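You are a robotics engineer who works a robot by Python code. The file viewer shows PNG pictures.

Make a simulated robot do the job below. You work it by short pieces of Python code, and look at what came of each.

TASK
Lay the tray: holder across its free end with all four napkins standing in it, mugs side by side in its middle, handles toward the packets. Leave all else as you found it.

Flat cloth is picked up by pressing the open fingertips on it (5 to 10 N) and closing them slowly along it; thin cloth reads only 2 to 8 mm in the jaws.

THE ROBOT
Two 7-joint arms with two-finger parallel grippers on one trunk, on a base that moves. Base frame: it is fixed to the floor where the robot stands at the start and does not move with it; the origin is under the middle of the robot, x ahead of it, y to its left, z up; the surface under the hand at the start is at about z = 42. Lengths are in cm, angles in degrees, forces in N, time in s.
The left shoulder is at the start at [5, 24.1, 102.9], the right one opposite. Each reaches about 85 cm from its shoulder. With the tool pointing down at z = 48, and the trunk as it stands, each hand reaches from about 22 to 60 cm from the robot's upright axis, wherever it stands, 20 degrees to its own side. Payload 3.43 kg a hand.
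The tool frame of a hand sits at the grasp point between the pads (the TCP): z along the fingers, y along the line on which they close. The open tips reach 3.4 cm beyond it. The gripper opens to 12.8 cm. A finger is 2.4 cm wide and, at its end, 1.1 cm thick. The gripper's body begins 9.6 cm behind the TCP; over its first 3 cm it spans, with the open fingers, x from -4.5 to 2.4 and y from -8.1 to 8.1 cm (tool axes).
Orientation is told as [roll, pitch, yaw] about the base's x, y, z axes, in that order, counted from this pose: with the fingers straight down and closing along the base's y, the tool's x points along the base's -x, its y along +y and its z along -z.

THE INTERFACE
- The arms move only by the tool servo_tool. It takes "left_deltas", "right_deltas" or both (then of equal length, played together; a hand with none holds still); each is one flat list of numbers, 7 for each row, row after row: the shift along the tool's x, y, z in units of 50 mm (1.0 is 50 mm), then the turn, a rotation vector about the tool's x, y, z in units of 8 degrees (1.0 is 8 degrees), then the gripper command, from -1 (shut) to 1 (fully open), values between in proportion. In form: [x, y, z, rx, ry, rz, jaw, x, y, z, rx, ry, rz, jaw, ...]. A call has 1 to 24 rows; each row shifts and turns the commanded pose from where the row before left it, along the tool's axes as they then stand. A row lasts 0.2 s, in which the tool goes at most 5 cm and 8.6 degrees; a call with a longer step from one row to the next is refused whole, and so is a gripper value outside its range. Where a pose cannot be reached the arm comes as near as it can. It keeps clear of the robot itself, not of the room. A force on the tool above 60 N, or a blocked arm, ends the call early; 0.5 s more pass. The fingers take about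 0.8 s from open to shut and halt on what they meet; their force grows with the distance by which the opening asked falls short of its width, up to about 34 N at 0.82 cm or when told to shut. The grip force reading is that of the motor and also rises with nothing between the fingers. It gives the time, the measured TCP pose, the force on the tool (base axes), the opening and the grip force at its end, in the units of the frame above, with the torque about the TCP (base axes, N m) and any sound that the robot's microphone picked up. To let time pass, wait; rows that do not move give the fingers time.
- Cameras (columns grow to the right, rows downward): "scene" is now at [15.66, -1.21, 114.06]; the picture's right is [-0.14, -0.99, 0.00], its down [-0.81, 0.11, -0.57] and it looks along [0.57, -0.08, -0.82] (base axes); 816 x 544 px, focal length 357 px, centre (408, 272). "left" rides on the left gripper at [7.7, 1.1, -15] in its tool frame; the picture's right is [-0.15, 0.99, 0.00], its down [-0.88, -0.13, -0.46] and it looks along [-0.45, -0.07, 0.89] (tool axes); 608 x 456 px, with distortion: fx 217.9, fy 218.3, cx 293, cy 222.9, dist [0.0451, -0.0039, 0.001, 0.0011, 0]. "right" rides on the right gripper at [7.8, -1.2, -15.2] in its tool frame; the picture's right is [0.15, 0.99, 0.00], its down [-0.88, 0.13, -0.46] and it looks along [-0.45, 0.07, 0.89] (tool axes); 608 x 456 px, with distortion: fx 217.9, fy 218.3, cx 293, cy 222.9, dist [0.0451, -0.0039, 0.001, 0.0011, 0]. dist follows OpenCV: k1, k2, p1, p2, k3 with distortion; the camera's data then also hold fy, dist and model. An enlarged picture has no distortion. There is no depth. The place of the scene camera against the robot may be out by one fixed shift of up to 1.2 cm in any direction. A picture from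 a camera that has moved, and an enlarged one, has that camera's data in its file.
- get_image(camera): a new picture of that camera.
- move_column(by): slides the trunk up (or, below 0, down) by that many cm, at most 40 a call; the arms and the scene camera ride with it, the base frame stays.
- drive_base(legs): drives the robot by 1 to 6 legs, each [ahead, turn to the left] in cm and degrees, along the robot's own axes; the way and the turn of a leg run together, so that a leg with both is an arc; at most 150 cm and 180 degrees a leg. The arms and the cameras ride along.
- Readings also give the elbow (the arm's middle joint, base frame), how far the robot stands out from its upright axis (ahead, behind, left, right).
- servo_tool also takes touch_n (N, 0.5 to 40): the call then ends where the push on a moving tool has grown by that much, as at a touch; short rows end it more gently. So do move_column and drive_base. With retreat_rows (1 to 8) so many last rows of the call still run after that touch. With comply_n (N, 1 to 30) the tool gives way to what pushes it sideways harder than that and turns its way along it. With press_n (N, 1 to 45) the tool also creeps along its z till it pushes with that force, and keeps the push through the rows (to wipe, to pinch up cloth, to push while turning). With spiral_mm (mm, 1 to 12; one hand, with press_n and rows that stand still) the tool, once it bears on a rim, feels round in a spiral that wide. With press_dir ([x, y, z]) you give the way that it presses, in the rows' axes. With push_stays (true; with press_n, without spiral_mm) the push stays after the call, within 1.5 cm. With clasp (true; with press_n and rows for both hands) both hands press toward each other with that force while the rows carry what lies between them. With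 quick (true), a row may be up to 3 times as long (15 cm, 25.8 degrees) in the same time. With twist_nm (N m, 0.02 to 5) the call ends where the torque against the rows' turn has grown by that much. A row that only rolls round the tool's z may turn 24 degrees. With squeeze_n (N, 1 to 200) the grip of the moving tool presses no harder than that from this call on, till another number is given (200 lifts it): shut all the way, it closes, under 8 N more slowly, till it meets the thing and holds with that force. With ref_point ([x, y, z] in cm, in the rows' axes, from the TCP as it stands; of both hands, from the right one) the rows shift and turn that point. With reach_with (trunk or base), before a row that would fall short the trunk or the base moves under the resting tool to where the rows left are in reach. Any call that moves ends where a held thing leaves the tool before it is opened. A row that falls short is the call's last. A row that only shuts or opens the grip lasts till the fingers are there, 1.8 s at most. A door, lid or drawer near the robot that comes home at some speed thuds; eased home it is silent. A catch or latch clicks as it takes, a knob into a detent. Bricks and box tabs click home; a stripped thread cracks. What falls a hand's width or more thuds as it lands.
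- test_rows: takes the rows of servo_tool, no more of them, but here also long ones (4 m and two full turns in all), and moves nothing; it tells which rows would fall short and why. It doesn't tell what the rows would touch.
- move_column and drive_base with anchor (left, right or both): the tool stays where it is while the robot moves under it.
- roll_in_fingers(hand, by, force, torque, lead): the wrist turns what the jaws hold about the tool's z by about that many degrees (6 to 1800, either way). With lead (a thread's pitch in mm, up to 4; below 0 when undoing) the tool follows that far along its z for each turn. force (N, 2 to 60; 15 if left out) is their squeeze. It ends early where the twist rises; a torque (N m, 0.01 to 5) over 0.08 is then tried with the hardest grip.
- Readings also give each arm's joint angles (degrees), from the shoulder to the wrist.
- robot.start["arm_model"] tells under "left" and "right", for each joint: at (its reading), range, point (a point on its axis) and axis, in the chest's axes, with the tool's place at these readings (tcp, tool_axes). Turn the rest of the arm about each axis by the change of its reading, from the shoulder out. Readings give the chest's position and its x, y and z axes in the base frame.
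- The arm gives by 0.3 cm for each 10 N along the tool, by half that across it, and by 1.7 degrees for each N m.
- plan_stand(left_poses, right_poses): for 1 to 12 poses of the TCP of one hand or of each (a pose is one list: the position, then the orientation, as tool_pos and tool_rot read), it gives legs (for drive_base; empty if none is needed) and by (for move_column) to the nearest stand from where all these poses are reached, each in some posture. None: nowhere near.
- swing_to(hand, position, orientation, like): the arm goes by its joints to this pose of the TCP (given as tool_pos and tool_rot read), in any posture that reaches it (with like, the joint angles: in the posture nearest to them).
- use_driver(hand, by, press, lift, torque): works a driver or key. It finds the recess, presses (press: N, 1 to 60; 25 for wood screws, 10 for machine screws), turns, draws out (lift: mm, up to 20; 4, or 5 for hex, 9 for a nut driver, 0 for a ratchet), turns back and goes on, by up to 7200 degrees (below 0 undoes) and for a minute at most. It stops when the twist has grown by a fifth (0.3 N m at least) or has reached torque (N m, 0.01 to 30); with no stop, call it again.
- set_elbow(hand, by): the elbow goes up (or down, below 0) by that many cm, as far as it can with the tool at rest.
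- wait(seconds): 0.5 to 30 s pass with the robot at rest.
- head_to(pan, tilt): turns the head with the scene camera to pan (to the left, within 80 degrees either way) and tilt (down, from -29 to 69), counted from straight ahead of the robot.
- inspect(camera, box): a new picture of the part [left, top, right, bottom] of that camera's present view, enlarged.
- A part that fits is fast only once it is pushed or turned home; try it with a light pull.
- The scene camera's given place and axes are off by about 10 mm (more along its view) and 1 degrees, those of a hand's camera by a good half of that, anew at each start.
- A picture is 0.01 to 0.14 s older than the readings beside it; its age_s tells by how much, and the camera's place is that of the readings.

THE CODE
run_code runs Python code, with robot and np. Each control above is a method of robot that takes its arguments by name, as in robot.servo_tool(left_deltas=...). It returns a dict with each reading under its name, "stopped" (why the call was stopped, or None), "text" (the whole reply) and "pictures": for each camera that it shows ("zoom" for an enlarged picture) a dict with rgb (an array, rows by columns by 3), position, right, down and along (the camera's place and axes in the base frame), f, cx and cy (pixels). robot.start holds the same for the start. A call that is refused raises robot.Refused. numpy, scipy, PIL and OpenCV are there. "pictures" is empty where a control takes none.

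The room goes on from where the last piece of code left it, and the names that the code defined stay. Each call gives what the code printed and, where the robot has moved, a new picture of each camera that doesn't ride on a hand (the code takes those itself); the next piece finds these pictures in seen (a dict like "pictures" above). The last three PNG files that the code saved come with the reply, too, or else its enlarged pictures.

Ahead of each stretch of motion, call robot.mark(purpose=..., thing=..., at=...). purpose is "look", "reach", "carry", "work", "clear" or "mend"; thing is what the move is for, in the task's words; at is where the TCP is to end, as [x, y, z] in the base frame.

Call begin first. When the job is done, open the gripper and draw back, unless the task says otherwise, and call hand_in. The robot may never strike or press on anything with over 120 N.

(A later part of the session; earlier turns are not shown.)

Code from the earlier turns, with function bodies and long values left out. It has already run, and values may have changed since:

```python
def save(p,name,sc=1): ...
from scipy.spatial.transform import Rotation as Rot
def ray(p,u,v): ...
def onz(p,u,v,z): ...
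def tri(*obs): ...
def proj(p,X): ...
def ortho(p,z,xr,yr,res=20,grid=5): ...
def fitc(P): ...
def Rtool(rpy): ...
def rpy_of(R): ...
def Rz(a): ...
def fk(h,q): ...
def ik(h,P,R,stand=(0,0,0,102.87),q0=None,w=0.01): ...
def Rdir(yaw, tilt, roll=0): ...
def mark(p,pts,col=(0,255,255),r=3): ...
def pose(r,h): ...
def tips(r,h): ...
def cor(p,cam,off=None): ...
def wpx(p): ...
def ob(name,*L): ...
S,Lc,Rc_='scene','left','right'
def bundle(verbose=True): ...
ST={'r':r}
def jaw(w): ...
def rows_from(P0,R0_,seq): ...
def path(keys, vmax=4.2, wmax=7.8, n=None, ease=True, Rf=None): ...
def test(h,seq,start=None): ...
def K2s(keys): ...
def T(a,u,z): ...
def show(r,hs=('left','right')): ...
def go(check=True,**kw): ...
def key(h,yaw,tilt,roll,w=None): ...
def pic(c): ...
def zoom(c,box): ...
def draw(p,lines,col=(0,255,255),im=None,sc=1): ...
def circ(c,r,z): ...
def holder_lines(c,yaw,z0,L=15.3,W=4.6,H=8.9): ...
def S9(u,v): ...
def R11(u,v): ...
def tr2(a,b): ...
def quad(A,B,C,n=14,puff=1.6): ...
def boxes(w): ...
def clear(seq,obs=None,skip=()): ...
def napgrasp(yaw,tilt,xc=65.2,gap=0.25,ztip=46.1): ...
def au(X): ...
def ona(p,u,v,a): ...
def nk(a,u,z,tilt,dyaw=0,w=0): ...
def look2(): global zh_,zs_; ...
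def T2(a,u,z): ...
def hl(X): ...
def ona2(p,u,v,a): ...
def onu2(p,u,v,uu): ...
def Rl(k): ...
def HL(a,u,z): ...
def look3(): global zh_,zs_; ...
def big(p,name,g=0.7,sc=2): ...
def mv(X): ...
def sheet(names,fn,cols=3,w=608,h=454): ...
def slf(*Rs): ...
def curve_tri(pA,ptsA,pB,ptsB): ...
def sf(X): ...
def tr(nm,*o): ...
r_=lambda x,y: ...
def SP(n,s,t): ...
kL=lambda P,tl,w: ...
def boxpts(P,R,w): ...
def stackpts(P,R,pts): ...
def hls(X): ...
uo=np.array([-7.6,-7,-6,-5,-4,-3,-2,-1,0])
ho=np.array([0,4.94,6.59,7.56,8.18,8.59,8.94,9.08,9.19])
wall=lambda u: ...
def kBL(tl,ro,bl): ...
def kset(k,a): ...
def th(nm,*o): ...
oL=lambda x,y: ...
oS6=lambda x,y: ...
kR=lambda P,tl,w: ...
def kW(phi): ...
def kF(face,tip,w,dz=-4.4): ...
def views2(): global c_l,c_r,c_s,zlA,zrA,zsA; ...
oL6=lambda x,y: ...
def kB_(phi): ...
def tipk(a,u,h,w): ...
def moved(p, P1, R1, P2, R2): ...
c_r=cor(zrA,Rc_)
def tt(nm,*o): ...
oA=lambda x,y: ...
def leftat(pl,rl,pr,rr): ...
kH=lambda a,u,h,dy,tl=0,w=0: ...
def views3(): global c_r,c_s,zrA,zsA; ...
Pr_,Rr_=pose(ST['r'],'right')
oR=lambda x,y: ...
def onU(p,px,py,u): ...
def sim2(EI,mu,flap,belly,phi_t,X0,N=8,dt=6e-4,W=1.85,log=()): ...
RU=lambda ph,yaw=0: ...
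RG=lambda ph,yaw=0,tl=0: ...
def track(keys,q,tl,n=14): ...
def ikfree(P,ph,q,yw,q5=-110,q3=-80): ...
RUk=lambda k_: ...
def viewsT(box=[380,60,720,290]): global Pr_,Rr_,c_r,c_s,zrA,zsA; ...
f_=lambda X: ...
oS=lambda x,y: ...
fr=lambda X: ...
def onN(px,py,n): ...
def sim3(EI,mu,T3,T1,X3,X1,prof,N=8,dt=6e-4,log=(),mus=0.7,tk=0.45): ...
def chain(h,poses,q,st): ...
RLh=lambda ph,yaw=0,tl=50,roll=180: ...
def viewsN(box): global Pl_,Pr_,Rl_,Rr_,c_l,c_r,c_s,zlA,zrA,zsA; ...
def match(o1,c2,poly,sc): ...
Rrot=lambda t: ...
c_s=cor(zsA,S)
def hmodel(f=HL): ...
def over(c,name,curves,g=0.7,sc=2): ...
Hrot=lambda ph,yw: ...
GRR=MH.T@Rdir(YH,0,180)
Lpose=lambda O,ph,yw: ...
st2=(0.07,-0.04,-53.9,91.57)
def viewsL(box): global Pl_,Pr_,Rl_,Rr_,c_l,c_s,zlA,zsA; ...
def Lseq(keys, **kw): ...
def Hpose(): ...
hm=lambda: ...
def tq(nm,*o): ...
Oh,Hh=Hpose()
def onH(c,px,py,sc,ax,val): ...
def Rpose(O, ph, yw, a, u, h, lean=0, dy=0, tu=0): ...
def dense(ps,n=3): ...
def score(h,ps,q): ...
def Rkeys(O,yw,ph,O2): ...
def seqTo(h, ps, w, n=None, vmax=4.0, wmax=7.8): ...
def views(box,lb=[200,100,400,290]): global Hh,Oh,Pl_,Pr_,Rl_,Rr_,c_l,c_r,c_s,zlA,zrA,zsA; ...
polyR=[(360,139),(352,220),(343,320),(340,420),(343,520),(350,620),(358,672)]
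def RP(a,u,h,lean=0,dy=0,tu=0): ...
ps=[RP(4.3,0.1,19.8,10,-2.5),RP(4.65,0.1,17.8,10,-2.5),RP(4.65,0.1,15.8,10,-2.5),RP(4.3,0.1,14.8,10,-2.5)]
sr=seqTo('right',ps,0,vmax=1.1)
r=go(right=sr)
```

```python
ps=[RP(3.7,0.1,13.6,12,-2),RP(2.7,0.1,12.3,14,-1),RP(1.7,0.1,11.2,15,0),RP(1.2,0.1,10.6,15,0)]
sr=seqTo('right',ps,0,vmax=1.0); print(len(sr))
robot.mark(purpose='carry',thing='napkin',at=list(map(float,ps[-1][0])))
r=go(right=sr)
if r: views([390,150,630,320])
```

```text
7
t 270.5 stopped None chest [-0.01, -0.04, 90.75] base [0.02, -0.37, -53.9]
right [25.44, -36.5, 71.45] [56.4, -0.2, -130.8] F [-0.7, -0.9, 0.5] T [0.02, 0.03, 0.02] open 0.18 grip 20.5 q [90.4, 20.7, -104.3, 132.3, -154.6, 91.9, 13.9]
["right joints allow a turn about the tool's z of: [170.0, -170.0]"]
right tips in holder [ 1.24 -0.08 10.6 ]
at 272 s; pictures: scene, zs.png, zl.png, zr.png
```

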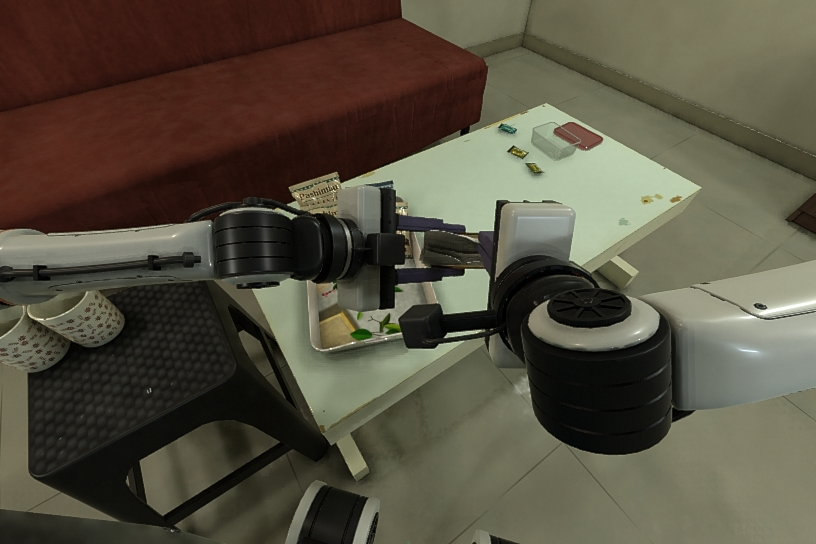

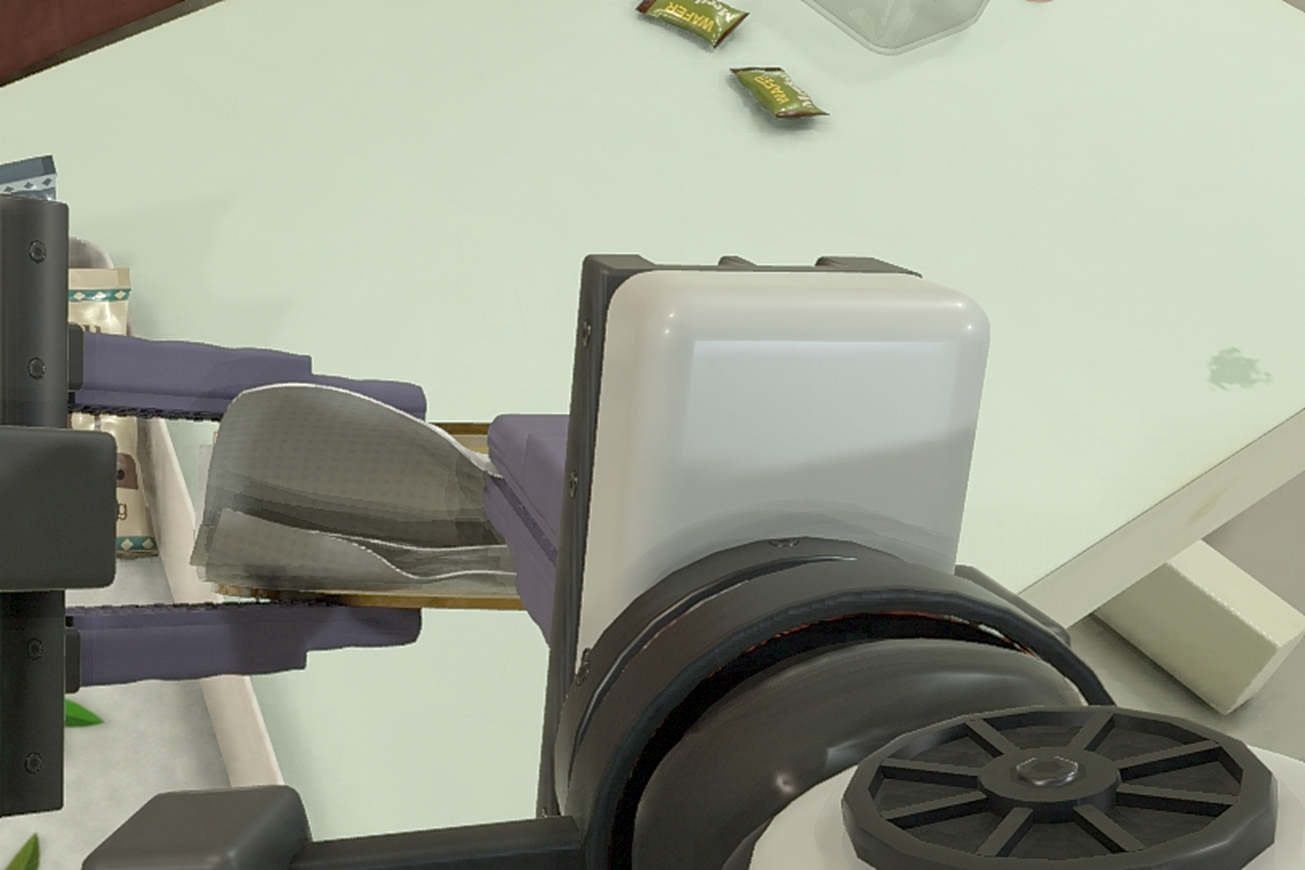

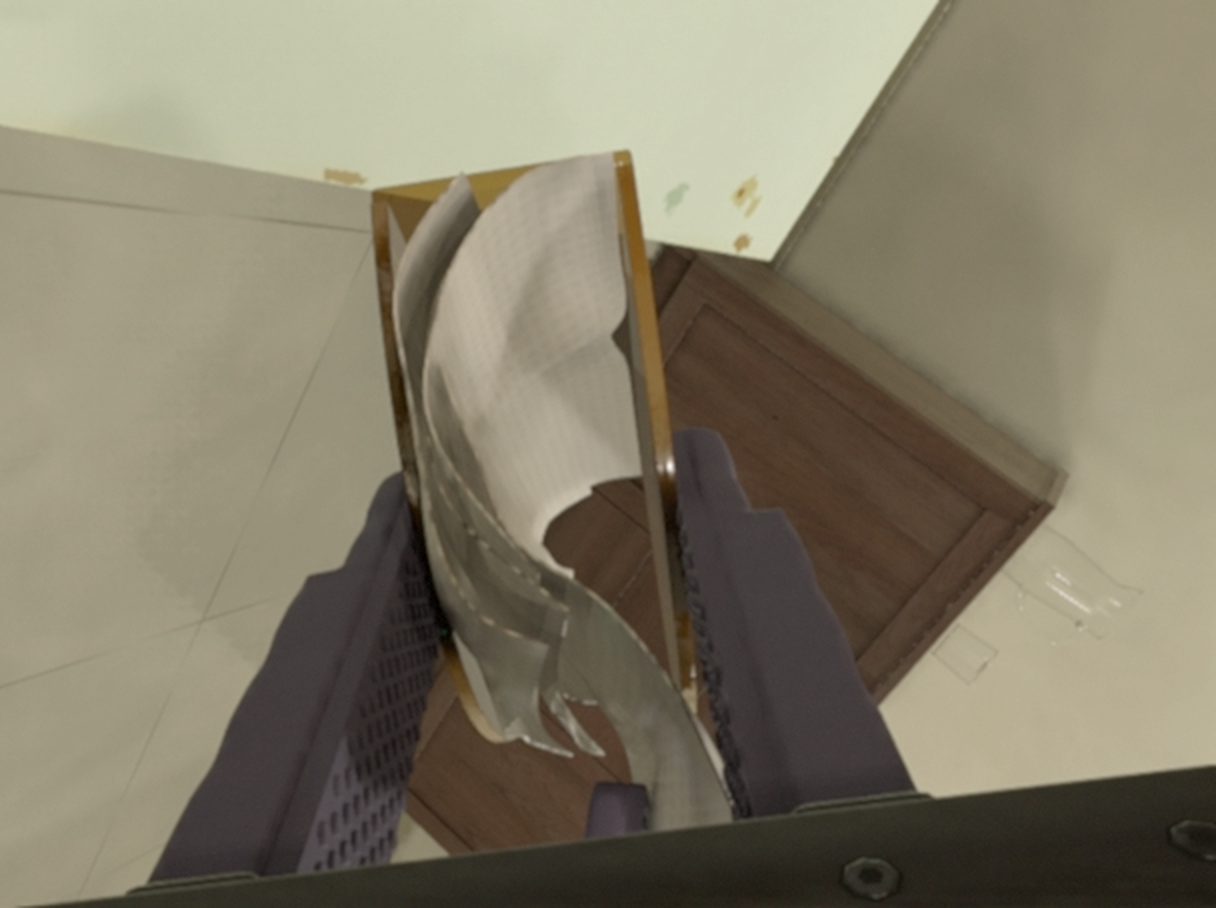

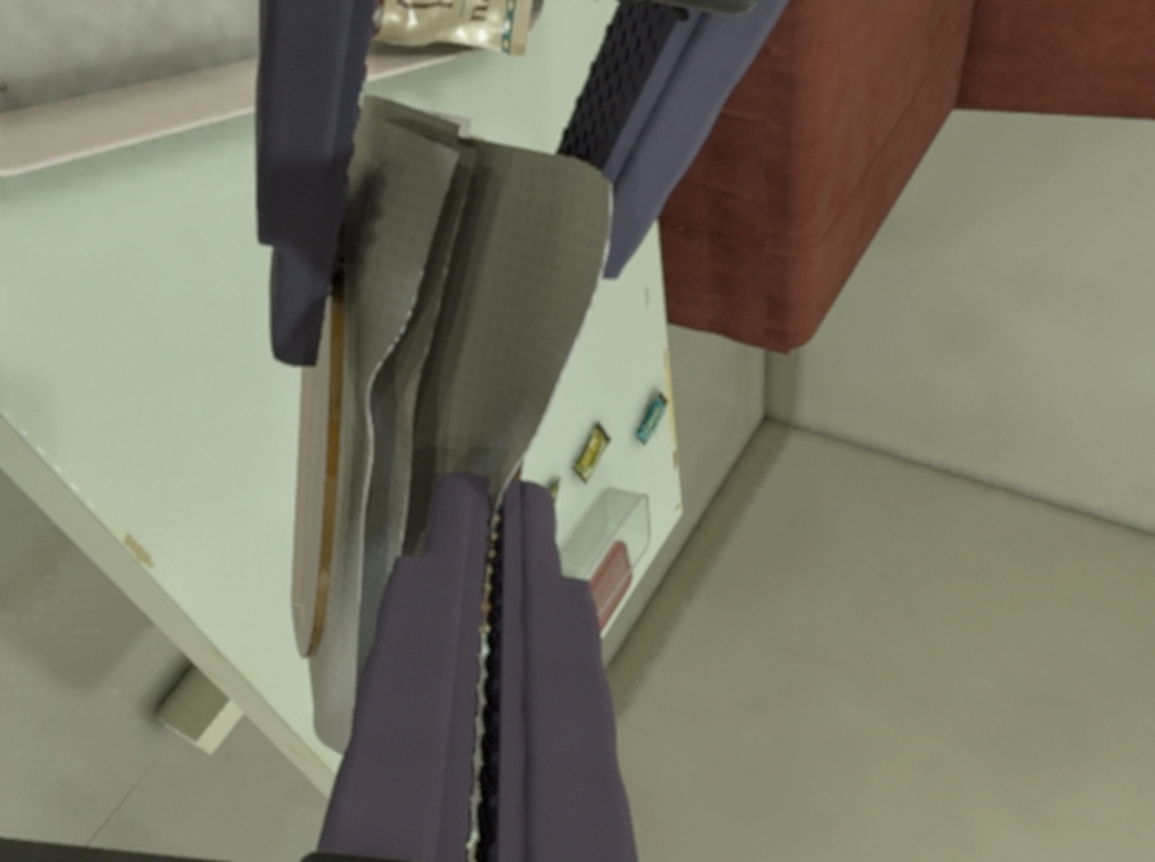

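```python
P0_=RP(1.2,0.0,10.6,15,0)
ps=[RP(1.0,-0.3,12.5,12,0,3),RP(0.5,-4,15.5,6,0,22),RP(0,-10.5,13,0,0,55),RP(-0.3,-11.3,8.2,0,0,80)]
sr=[(Pr_,Rr_,jaw(2.4))]*3+seqTo('right',ps,[2.4,3,4,6,6],vmax=3.5); print(len(sr))
q=np.array(ST['r']['right_joint angles']); chain('right',[(a_,b_) for a_,b_,_ in sr[3::2]]+[RP(-0.8,-6.1,7.1,0,0,80),RP(-0.8,-5,14,0,0,40),RP(-0.5,2,14.5,0,0,-10)],q,st2)
print(test('right',sr+[RP(-0.8,-6.1,7.1,0,0,80)+(-1,),RP(-0.8,-5,14,0,0,40)+(-1,),RP(-0.5,2,14.5,0,0,-10)+(-1,)]))
```

```text
16
    [24.0, -36.0, 73.0] [91.0, 24.0, -103.0, 135.0, -152.0, 89.0, 13.0] 0.0 [-8.0, -48.0, 92.0]
    [21.0, -37.0, 75.0] [95.0, 45.0, -100.0, 142.0, -143.0, 66.0, 1.0] 0.0 [-19.0, -49.0, 93.0]
    [19.0, -40.0, 75.0] [97.0, 63.0, -103.0, 137.0, -124.0, 37.0, -25.0] 0.0 [-29.0, -47.0, 93.0]
    [17.0, -43.0, 74.0] [80.0, 70.0, -89.0, 122.0, -73.0, 30.0, -84.0] 0.01 [-32.0, -45.0, 89.0]
    [16.0, -46.0, 72.0] [63.0, 66.0, -75.0, 103.0, -40.0, 45.0, -122.0] 0.0 [-31.0, -45.0, 85.0]
    [17.0, -48.0, 69.0] [57.0, 53.0, -70.0, 79.0, -28.0, 66.0, -139.0] 0.0 [-26.0, -46.0, 81.0]
    [18.0, -49.0, 67.0] [56.0, 44.0, -69.0, 62.0, -25.0, 78.0, -146.0] 0.0 [-21.0, -46.0, 79.0]
    [22.0, -46.0, 66.0] [54.0, 41.0, -70.0, 67.0, -26.0, 71.0, -145.0] 0.0 [-20.0, -46.0, 78.0]
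    [19.0, -40.0, 73.0] [51.0, 61.0, -56.0, 127.0, -99.0, 45.0, -62.0] 0.01 [-30.0, -45.0, 82.0]
    [25.0, -32.0, 74.0] [84.0, 8.0, -86.0, 124.0, -134.0, 113.0, 5.0] 0.0 [-0.0, -44.0, 88.0]
every row is in reach
at 272 s; pictures: scene
```

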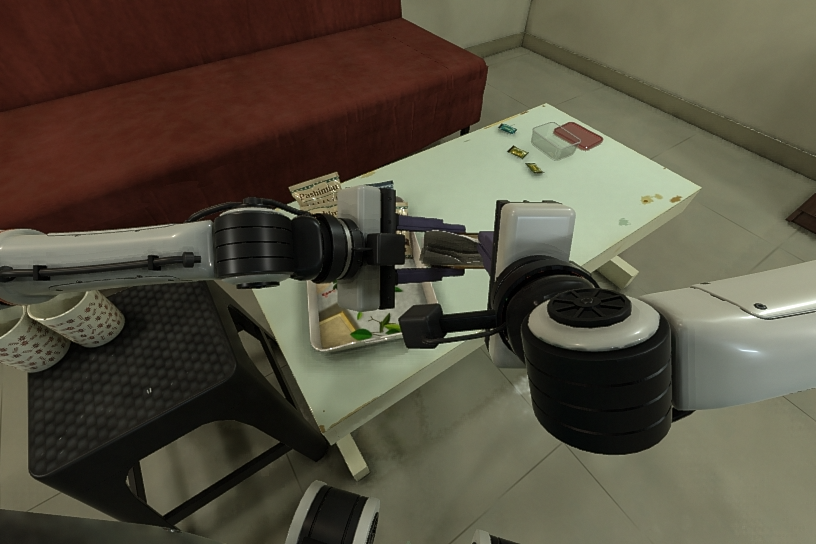

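```python
robot.mark(purpose='reach',thing='napkins',at=list(map(float,ps[-1][0])))
r=go(right=sr)
if r: views([390,180,590,320])
```

```text
t 275.9 stopped None chest [-0.01, -0.03, 90.72] base [0.02, -0.37, -53.9]
right [18.4, -49.4, 67.24] [78.6, 47.2, -55.5] F [0.4, -0.3, -0.2] T [0.02, 0.03, -0.04] open 5.95 grip 0.1 q [63.9, 44.9, -83.6, 62.6, -14.6, 76.4, -150.3]
["right joints allow a turn about the tool's z of: [340.0, -30.0]"]
right tips in holder [ -0.19 -11.07   8.04]
at 276 s; pictures: scene, zs.png, zl.png, zr.png
```

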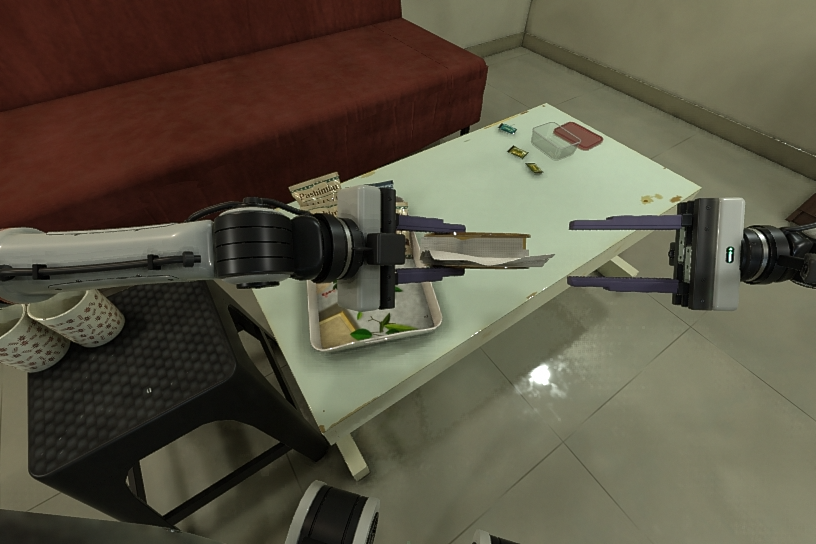

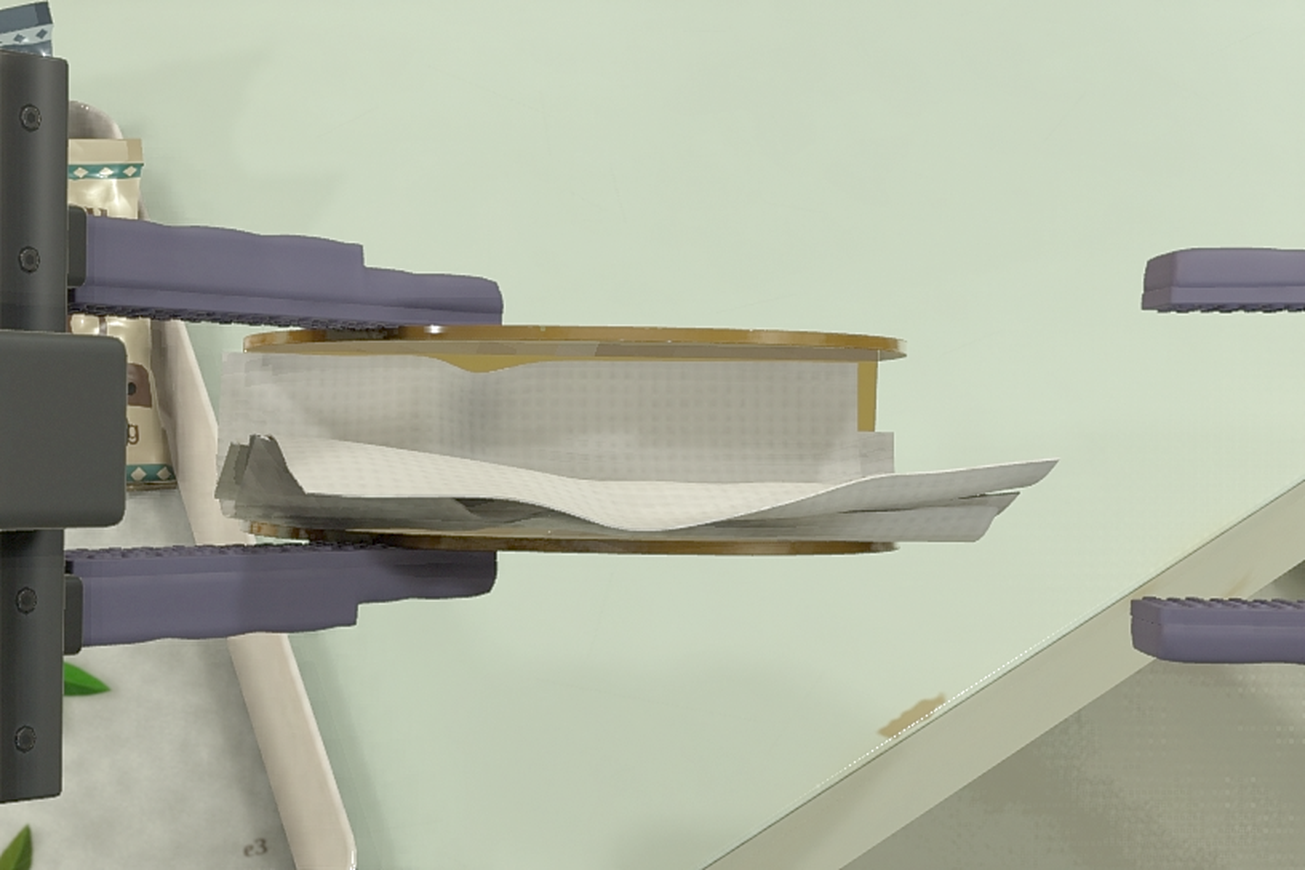

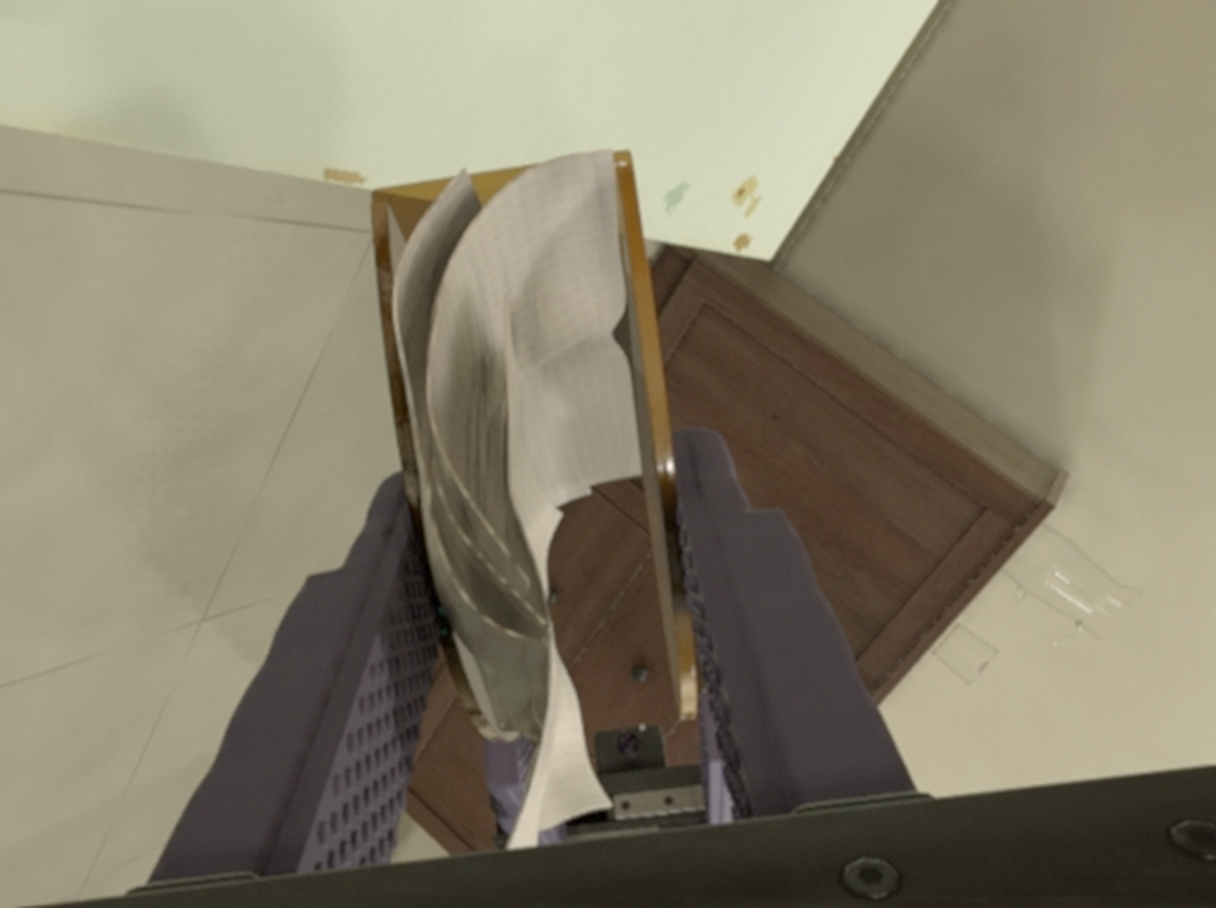

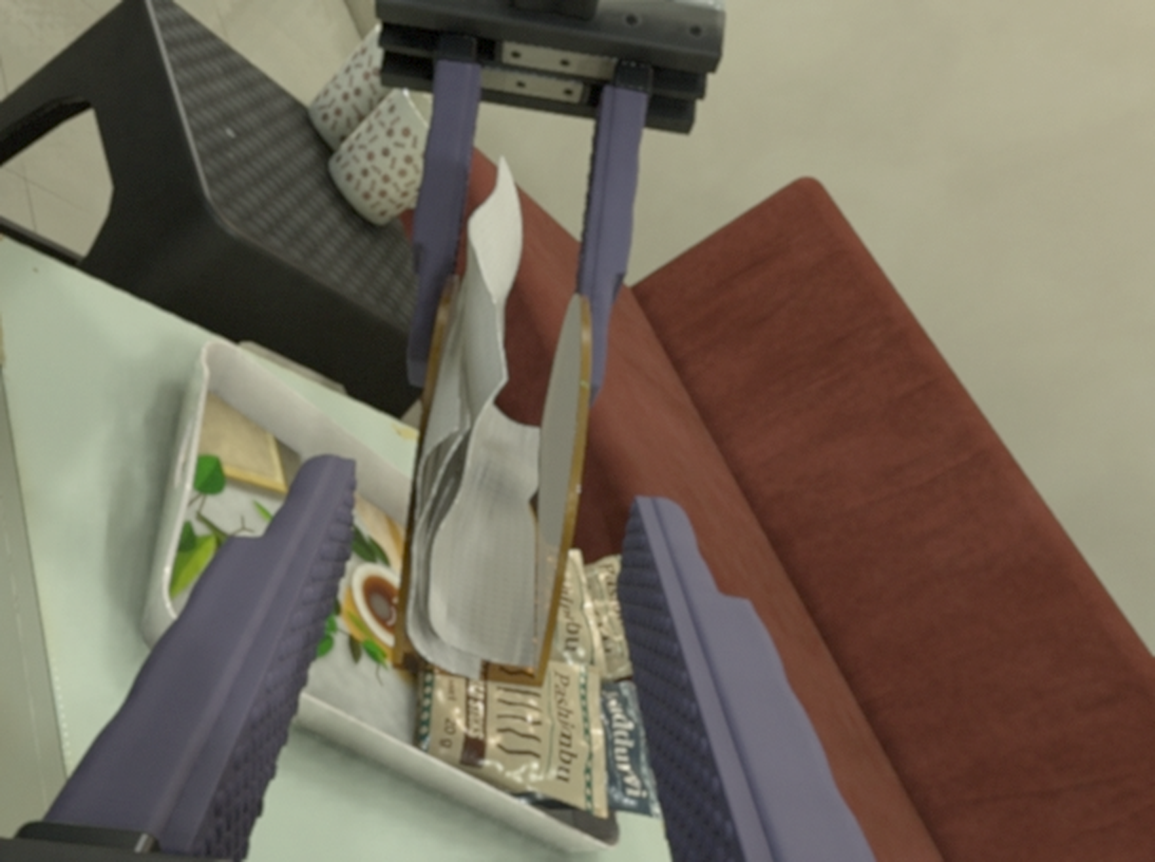

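```python
views([500,225,590,285]); zrA=zoom('right',[255,150,340,255]); c_r=cor(zrA,Rc_); big(zrA,'zr.png',0.7,1.9)
over(c_r,'zr.png',hm(),0.7,1.9)
```

```text
right tips in holder [ -0.19 -11.07   8.04]
at 276 s; pictures: zs.png, zl.png, zr.png
```

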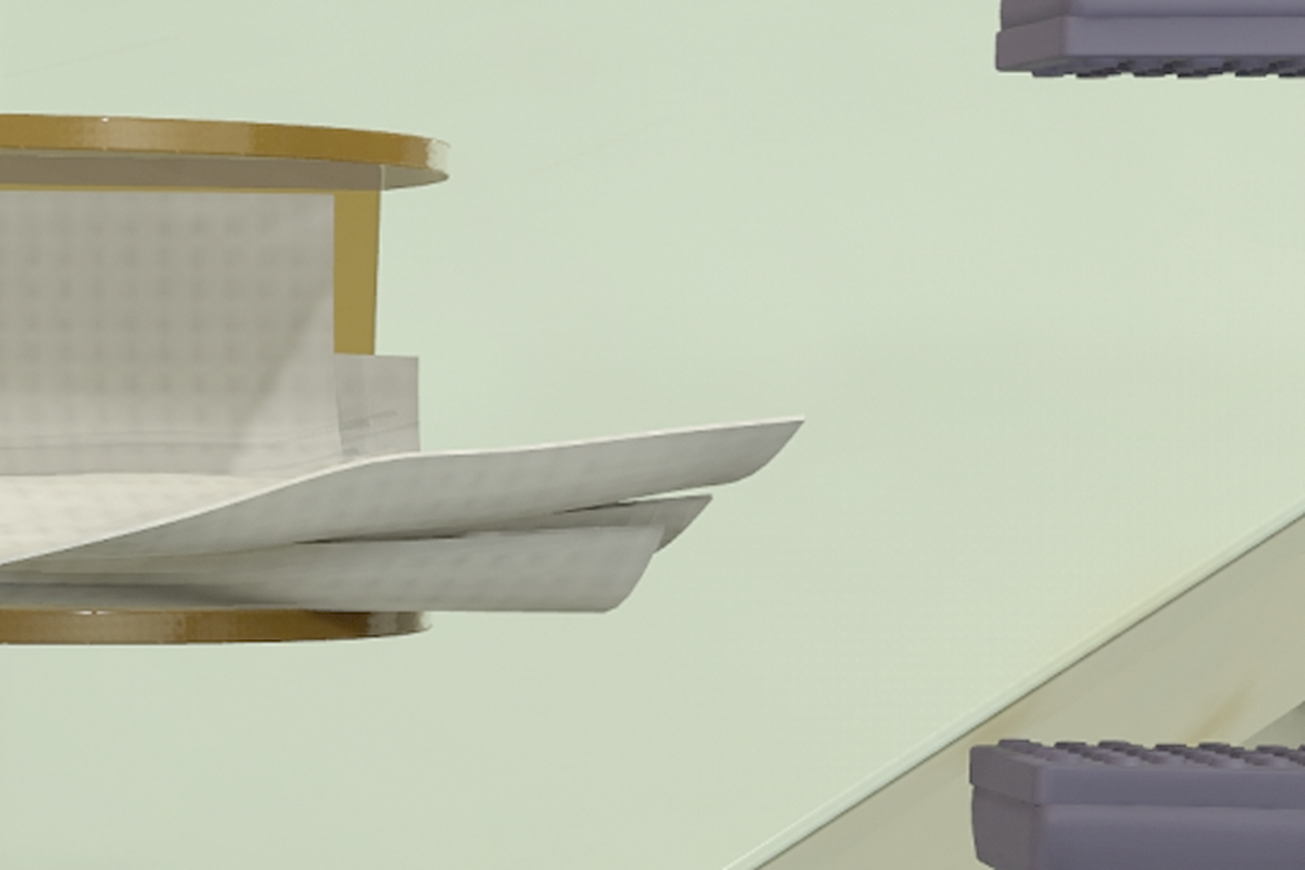

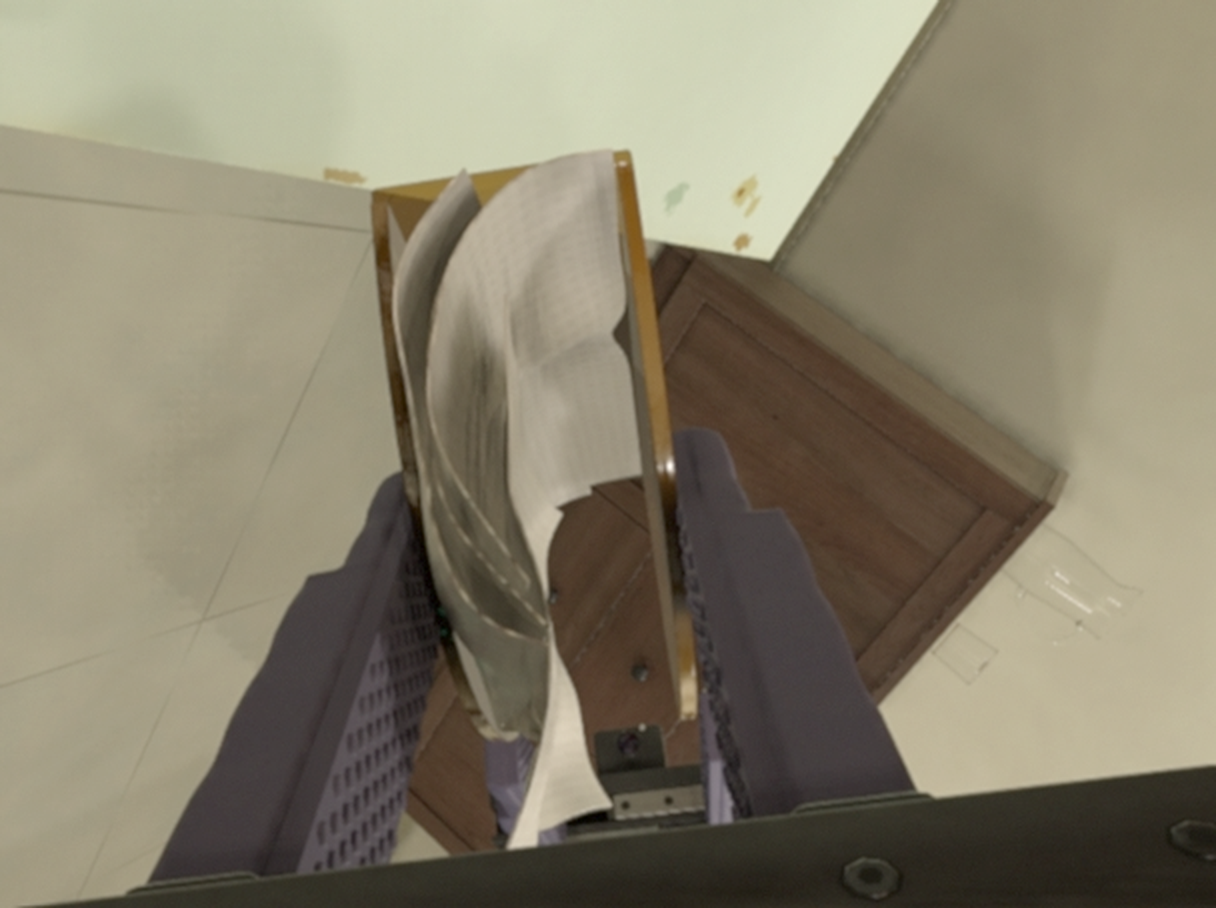

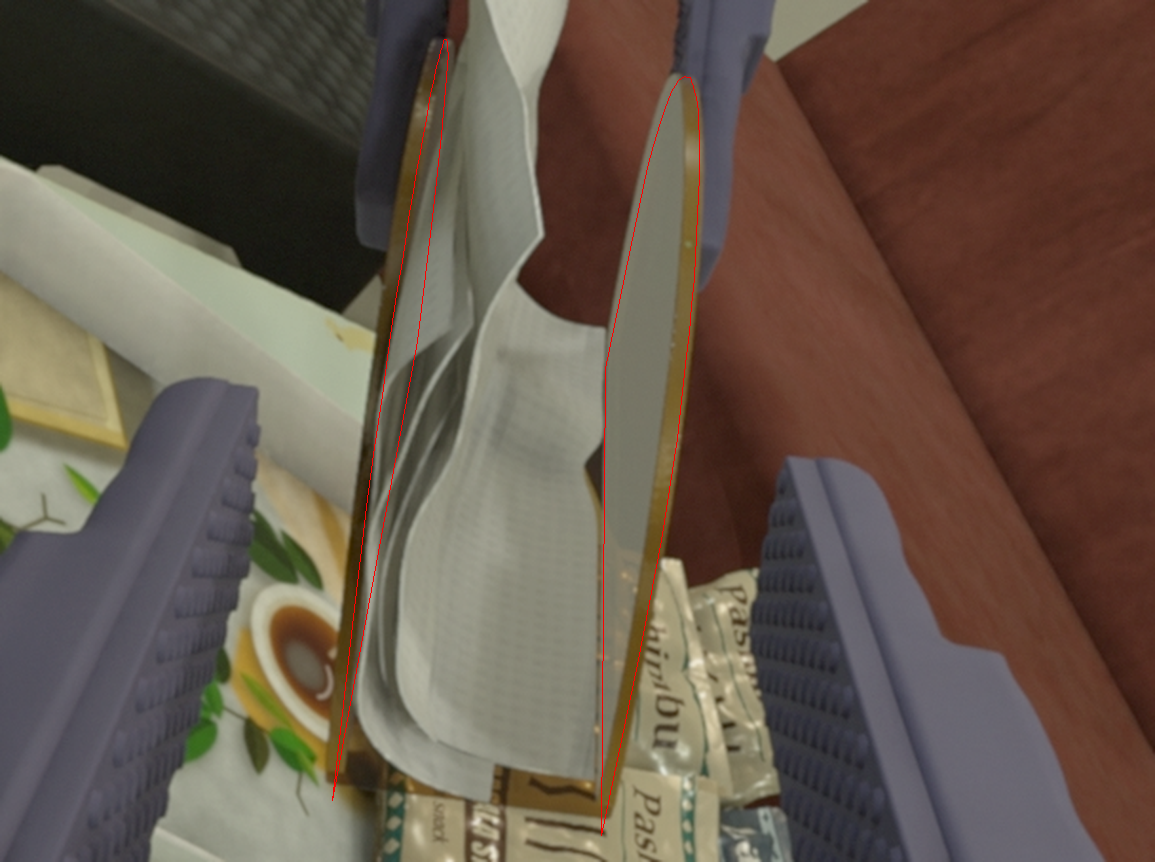

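```python
tq('n1 TR',oS(805,418),oR(542,237)); tq('n3 TR',oS(712,495),oR(474,322)); tq('n2 TR',oS(665,527),oR(452,330))
tq('n4 BR',oS(333,194),oR(596,780)); tq('n3 BR',oS(418,357),oR(490,802)); tq('far BR',oS(381,190),oR(602,815)); tq('n1 BR',oL(563,510),oR(440,742))
for p_ in ((466,385),(455,420),(435,465),(415,510)): print(p_,onH(c_r,*p_,1.9,1,-6.9))
for p_ in ((333,775),(345,640),(358,520),(372,400),(385,290),(400,200),(418,100)): print('near wall',p_,onH(c_r,*p_,1.9,0,-2.15))
print(np.c_[uo,ho][-14:].round(2).tolist(),np.c_[uo,ho][:14].round(2).tolist())
```

```text
n1 TR [-0.25 -7.9  10.18] [0.06, 0.06]
n3 TR [-0.94 -7.68  8.76] [0.06, 0.06]
n2 TR [-1.21 -7.4   8.45] [0.05, 0.05]
n4 BR [ 2.01 -6.81  0.46] [0.02, 0.02]
n3 BR [ 0.34 -7.71  0.51] [0.04, 0.04]
far BR [ 2.11 -7.37  0.23] [0.02, 0.02]
n1 BR [-0.57 -7.42  1.35] [0.04, 0.04]
(466, 385) [-0.98 -6.9   7.38]
(455, 420) [-1.06 -6.9   6.8 ]
(435, 465) [-1.26 -6.9   6.03]
(415, 510) [-1.46 -6.9   5.22]
near wall (333, 775) [-2.15 -8.21  1.1 ]
near wall (345, 640) [-2.15 -8.84  4.21]
near wall (358, 520) [-2.15 -8.78  6.2 ]
near wall (372, 400) [-2.15 -8.5   7.88]
near wall (385, 290) [-2.15 -8.22  9.31]
near wall (400, 200) [-2.15 -6.95  9.96]
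near wall (418, 100) [-2.15 -5.09 10.58]
[[-7.6, 0.0], [-7.0, 4.94], [-6.0, 6.59], [-5.0, 7.56], [-4.0, 8.18], [-3.0, 8.59], [-2.0, 8.94], [-1.0, 9.08], [0.0, 9.19]] [[-7.6, 0.0], [-7.0, 4.94], [-6.0, 6.59], [-5.0, 7.56], [-4.0, 8.18], [-3.0, 8.59], [-2.0, 8.94], [-1.0, 9.08], [0.0, 9.19]]
at 276 s; pictures: none, as the robot has not moved
```

```python
ps=[RP(-0.6,-8.0,7.8,0,0,77),RP(-0.95,-5.95,7.7,0,0,75)]
sr=seqTo('right',ps,[6,4.5,3.0],vmax=1.8); sr+=[ps[-1]+(-1,)]; print(len(sr))
robot.mark(purpose='reach',thing='napkins',at=list(map(float,ps[-1][0])))
r=go(right=sr,squeeze_n=20)
if r: views([440,200,620,320])
```

```text
6
t 278.6 stopped None chest [-0.01, -0.03, 90.72] base [0.02, -0.37, -53.9]
right [21.3, -45.0, 66.61] [73.1, 46.2, -63.3] F [-0.1, 0.0, -0.2] T [0.01, -0.03, -0.01] open 0.32 grip 20.6 q [63.2, 48.3, -84.2, 78.9, -18.3, 59.0, -146.0]
["right joints allow a turn about the tool's z of: [350.0, -40.0]"]
right tips in holder [-1.07 -5.92  7.73]
at 279 s; pictures: scene, zs.png, zl.png, zr.png
```

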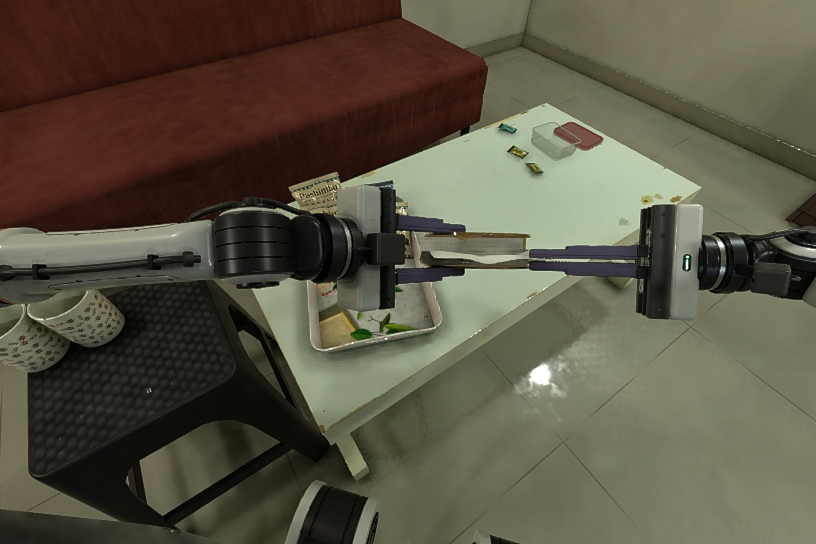

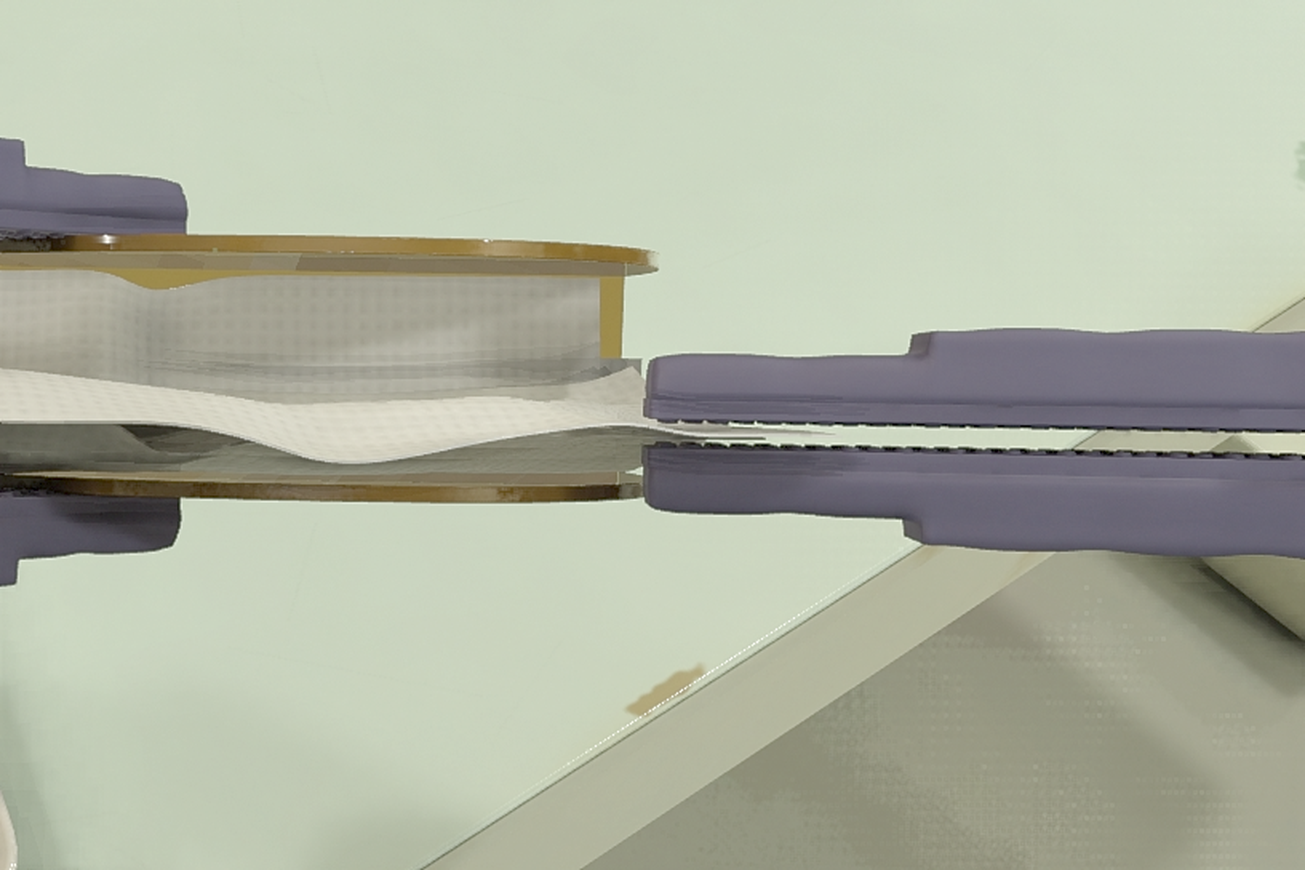

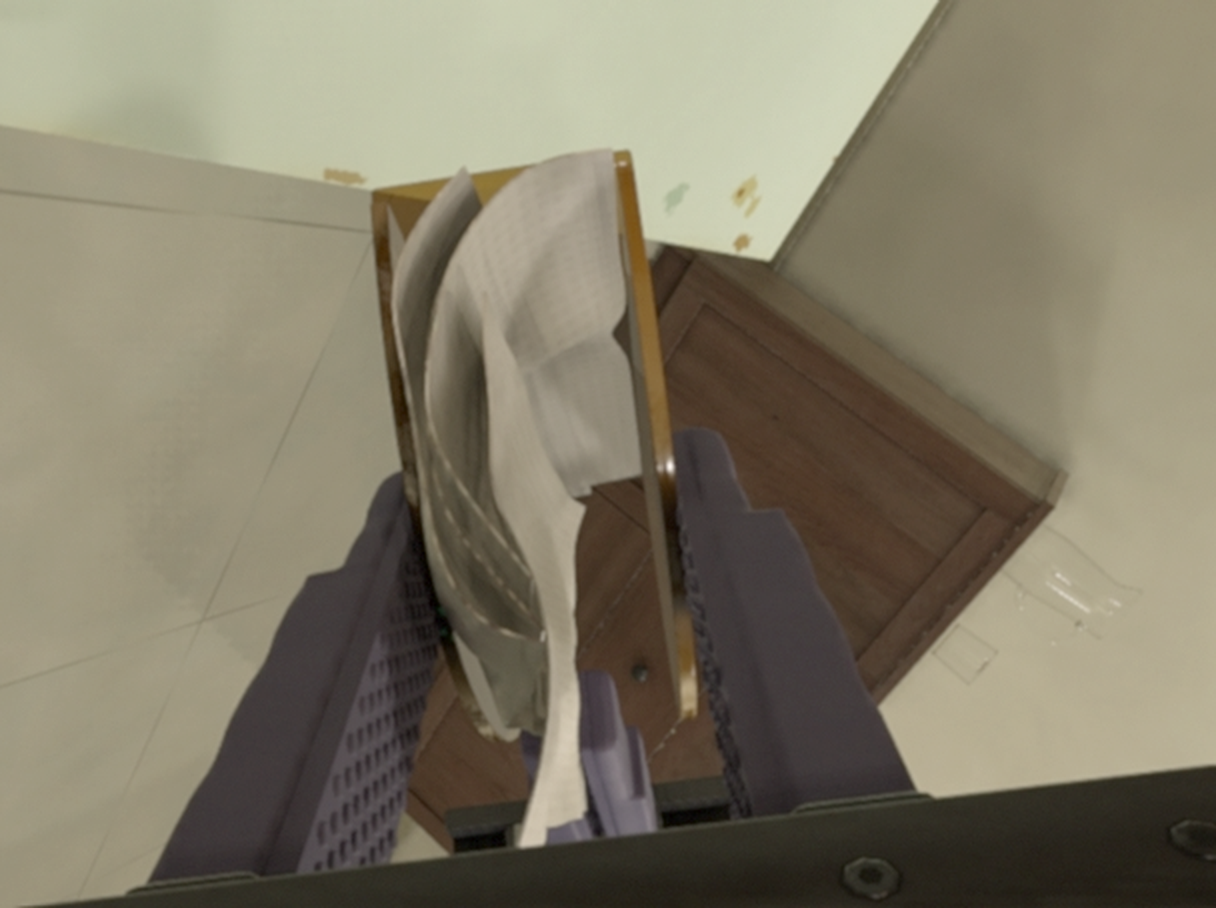

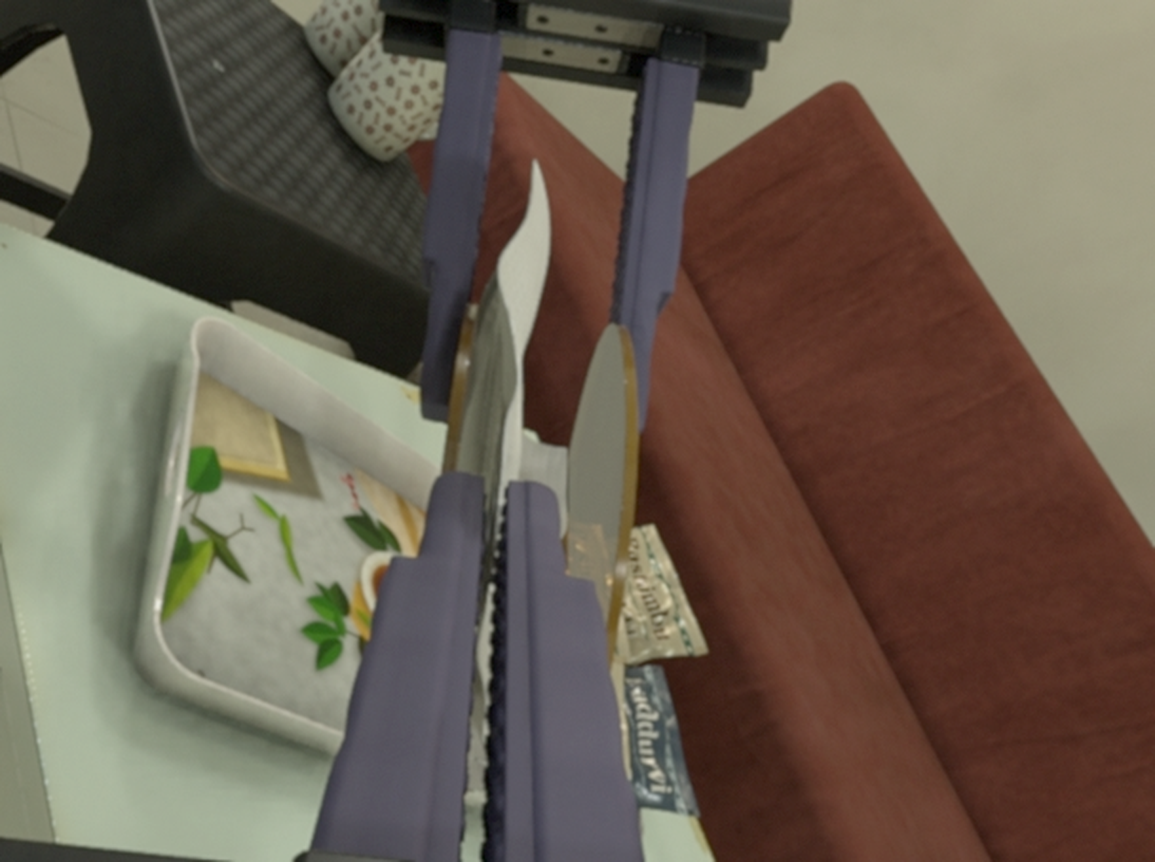

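```python
ps=[RP(-1.07,-8.75,7.73,0,0,75)]
sr=seqTo('right',ps,0,vmax=1.0,n=4)
robot.mark(purpose='work',thing='napkins',at=list(map(float,ps[-1][0])))
r=go(right=sr)
if r: views([440,200,620,320])
```

```text
t 280.0 stopped None chest [0.06, -0.0, 90.94] base [0.02, -0.37, -53.9]
right [19.39, -47.22, 66.97] [73.1, 46.2, -63.2] F [-0.1, 0.1, 0.2] T [-0.03, 0.0, -0.04] open 0.32 grip 20.7 q [63.8, 49.4, -84.7, 75.0, -17.0, 63.7, -147.6]
["right joints allow a turn about the tool's z of: [350.0, -30.0]"]
right tips in holder [-0.84 -8.85  8.  ]
at 280 s; pictures: scene, zs.png, zl.png, zr.png
```

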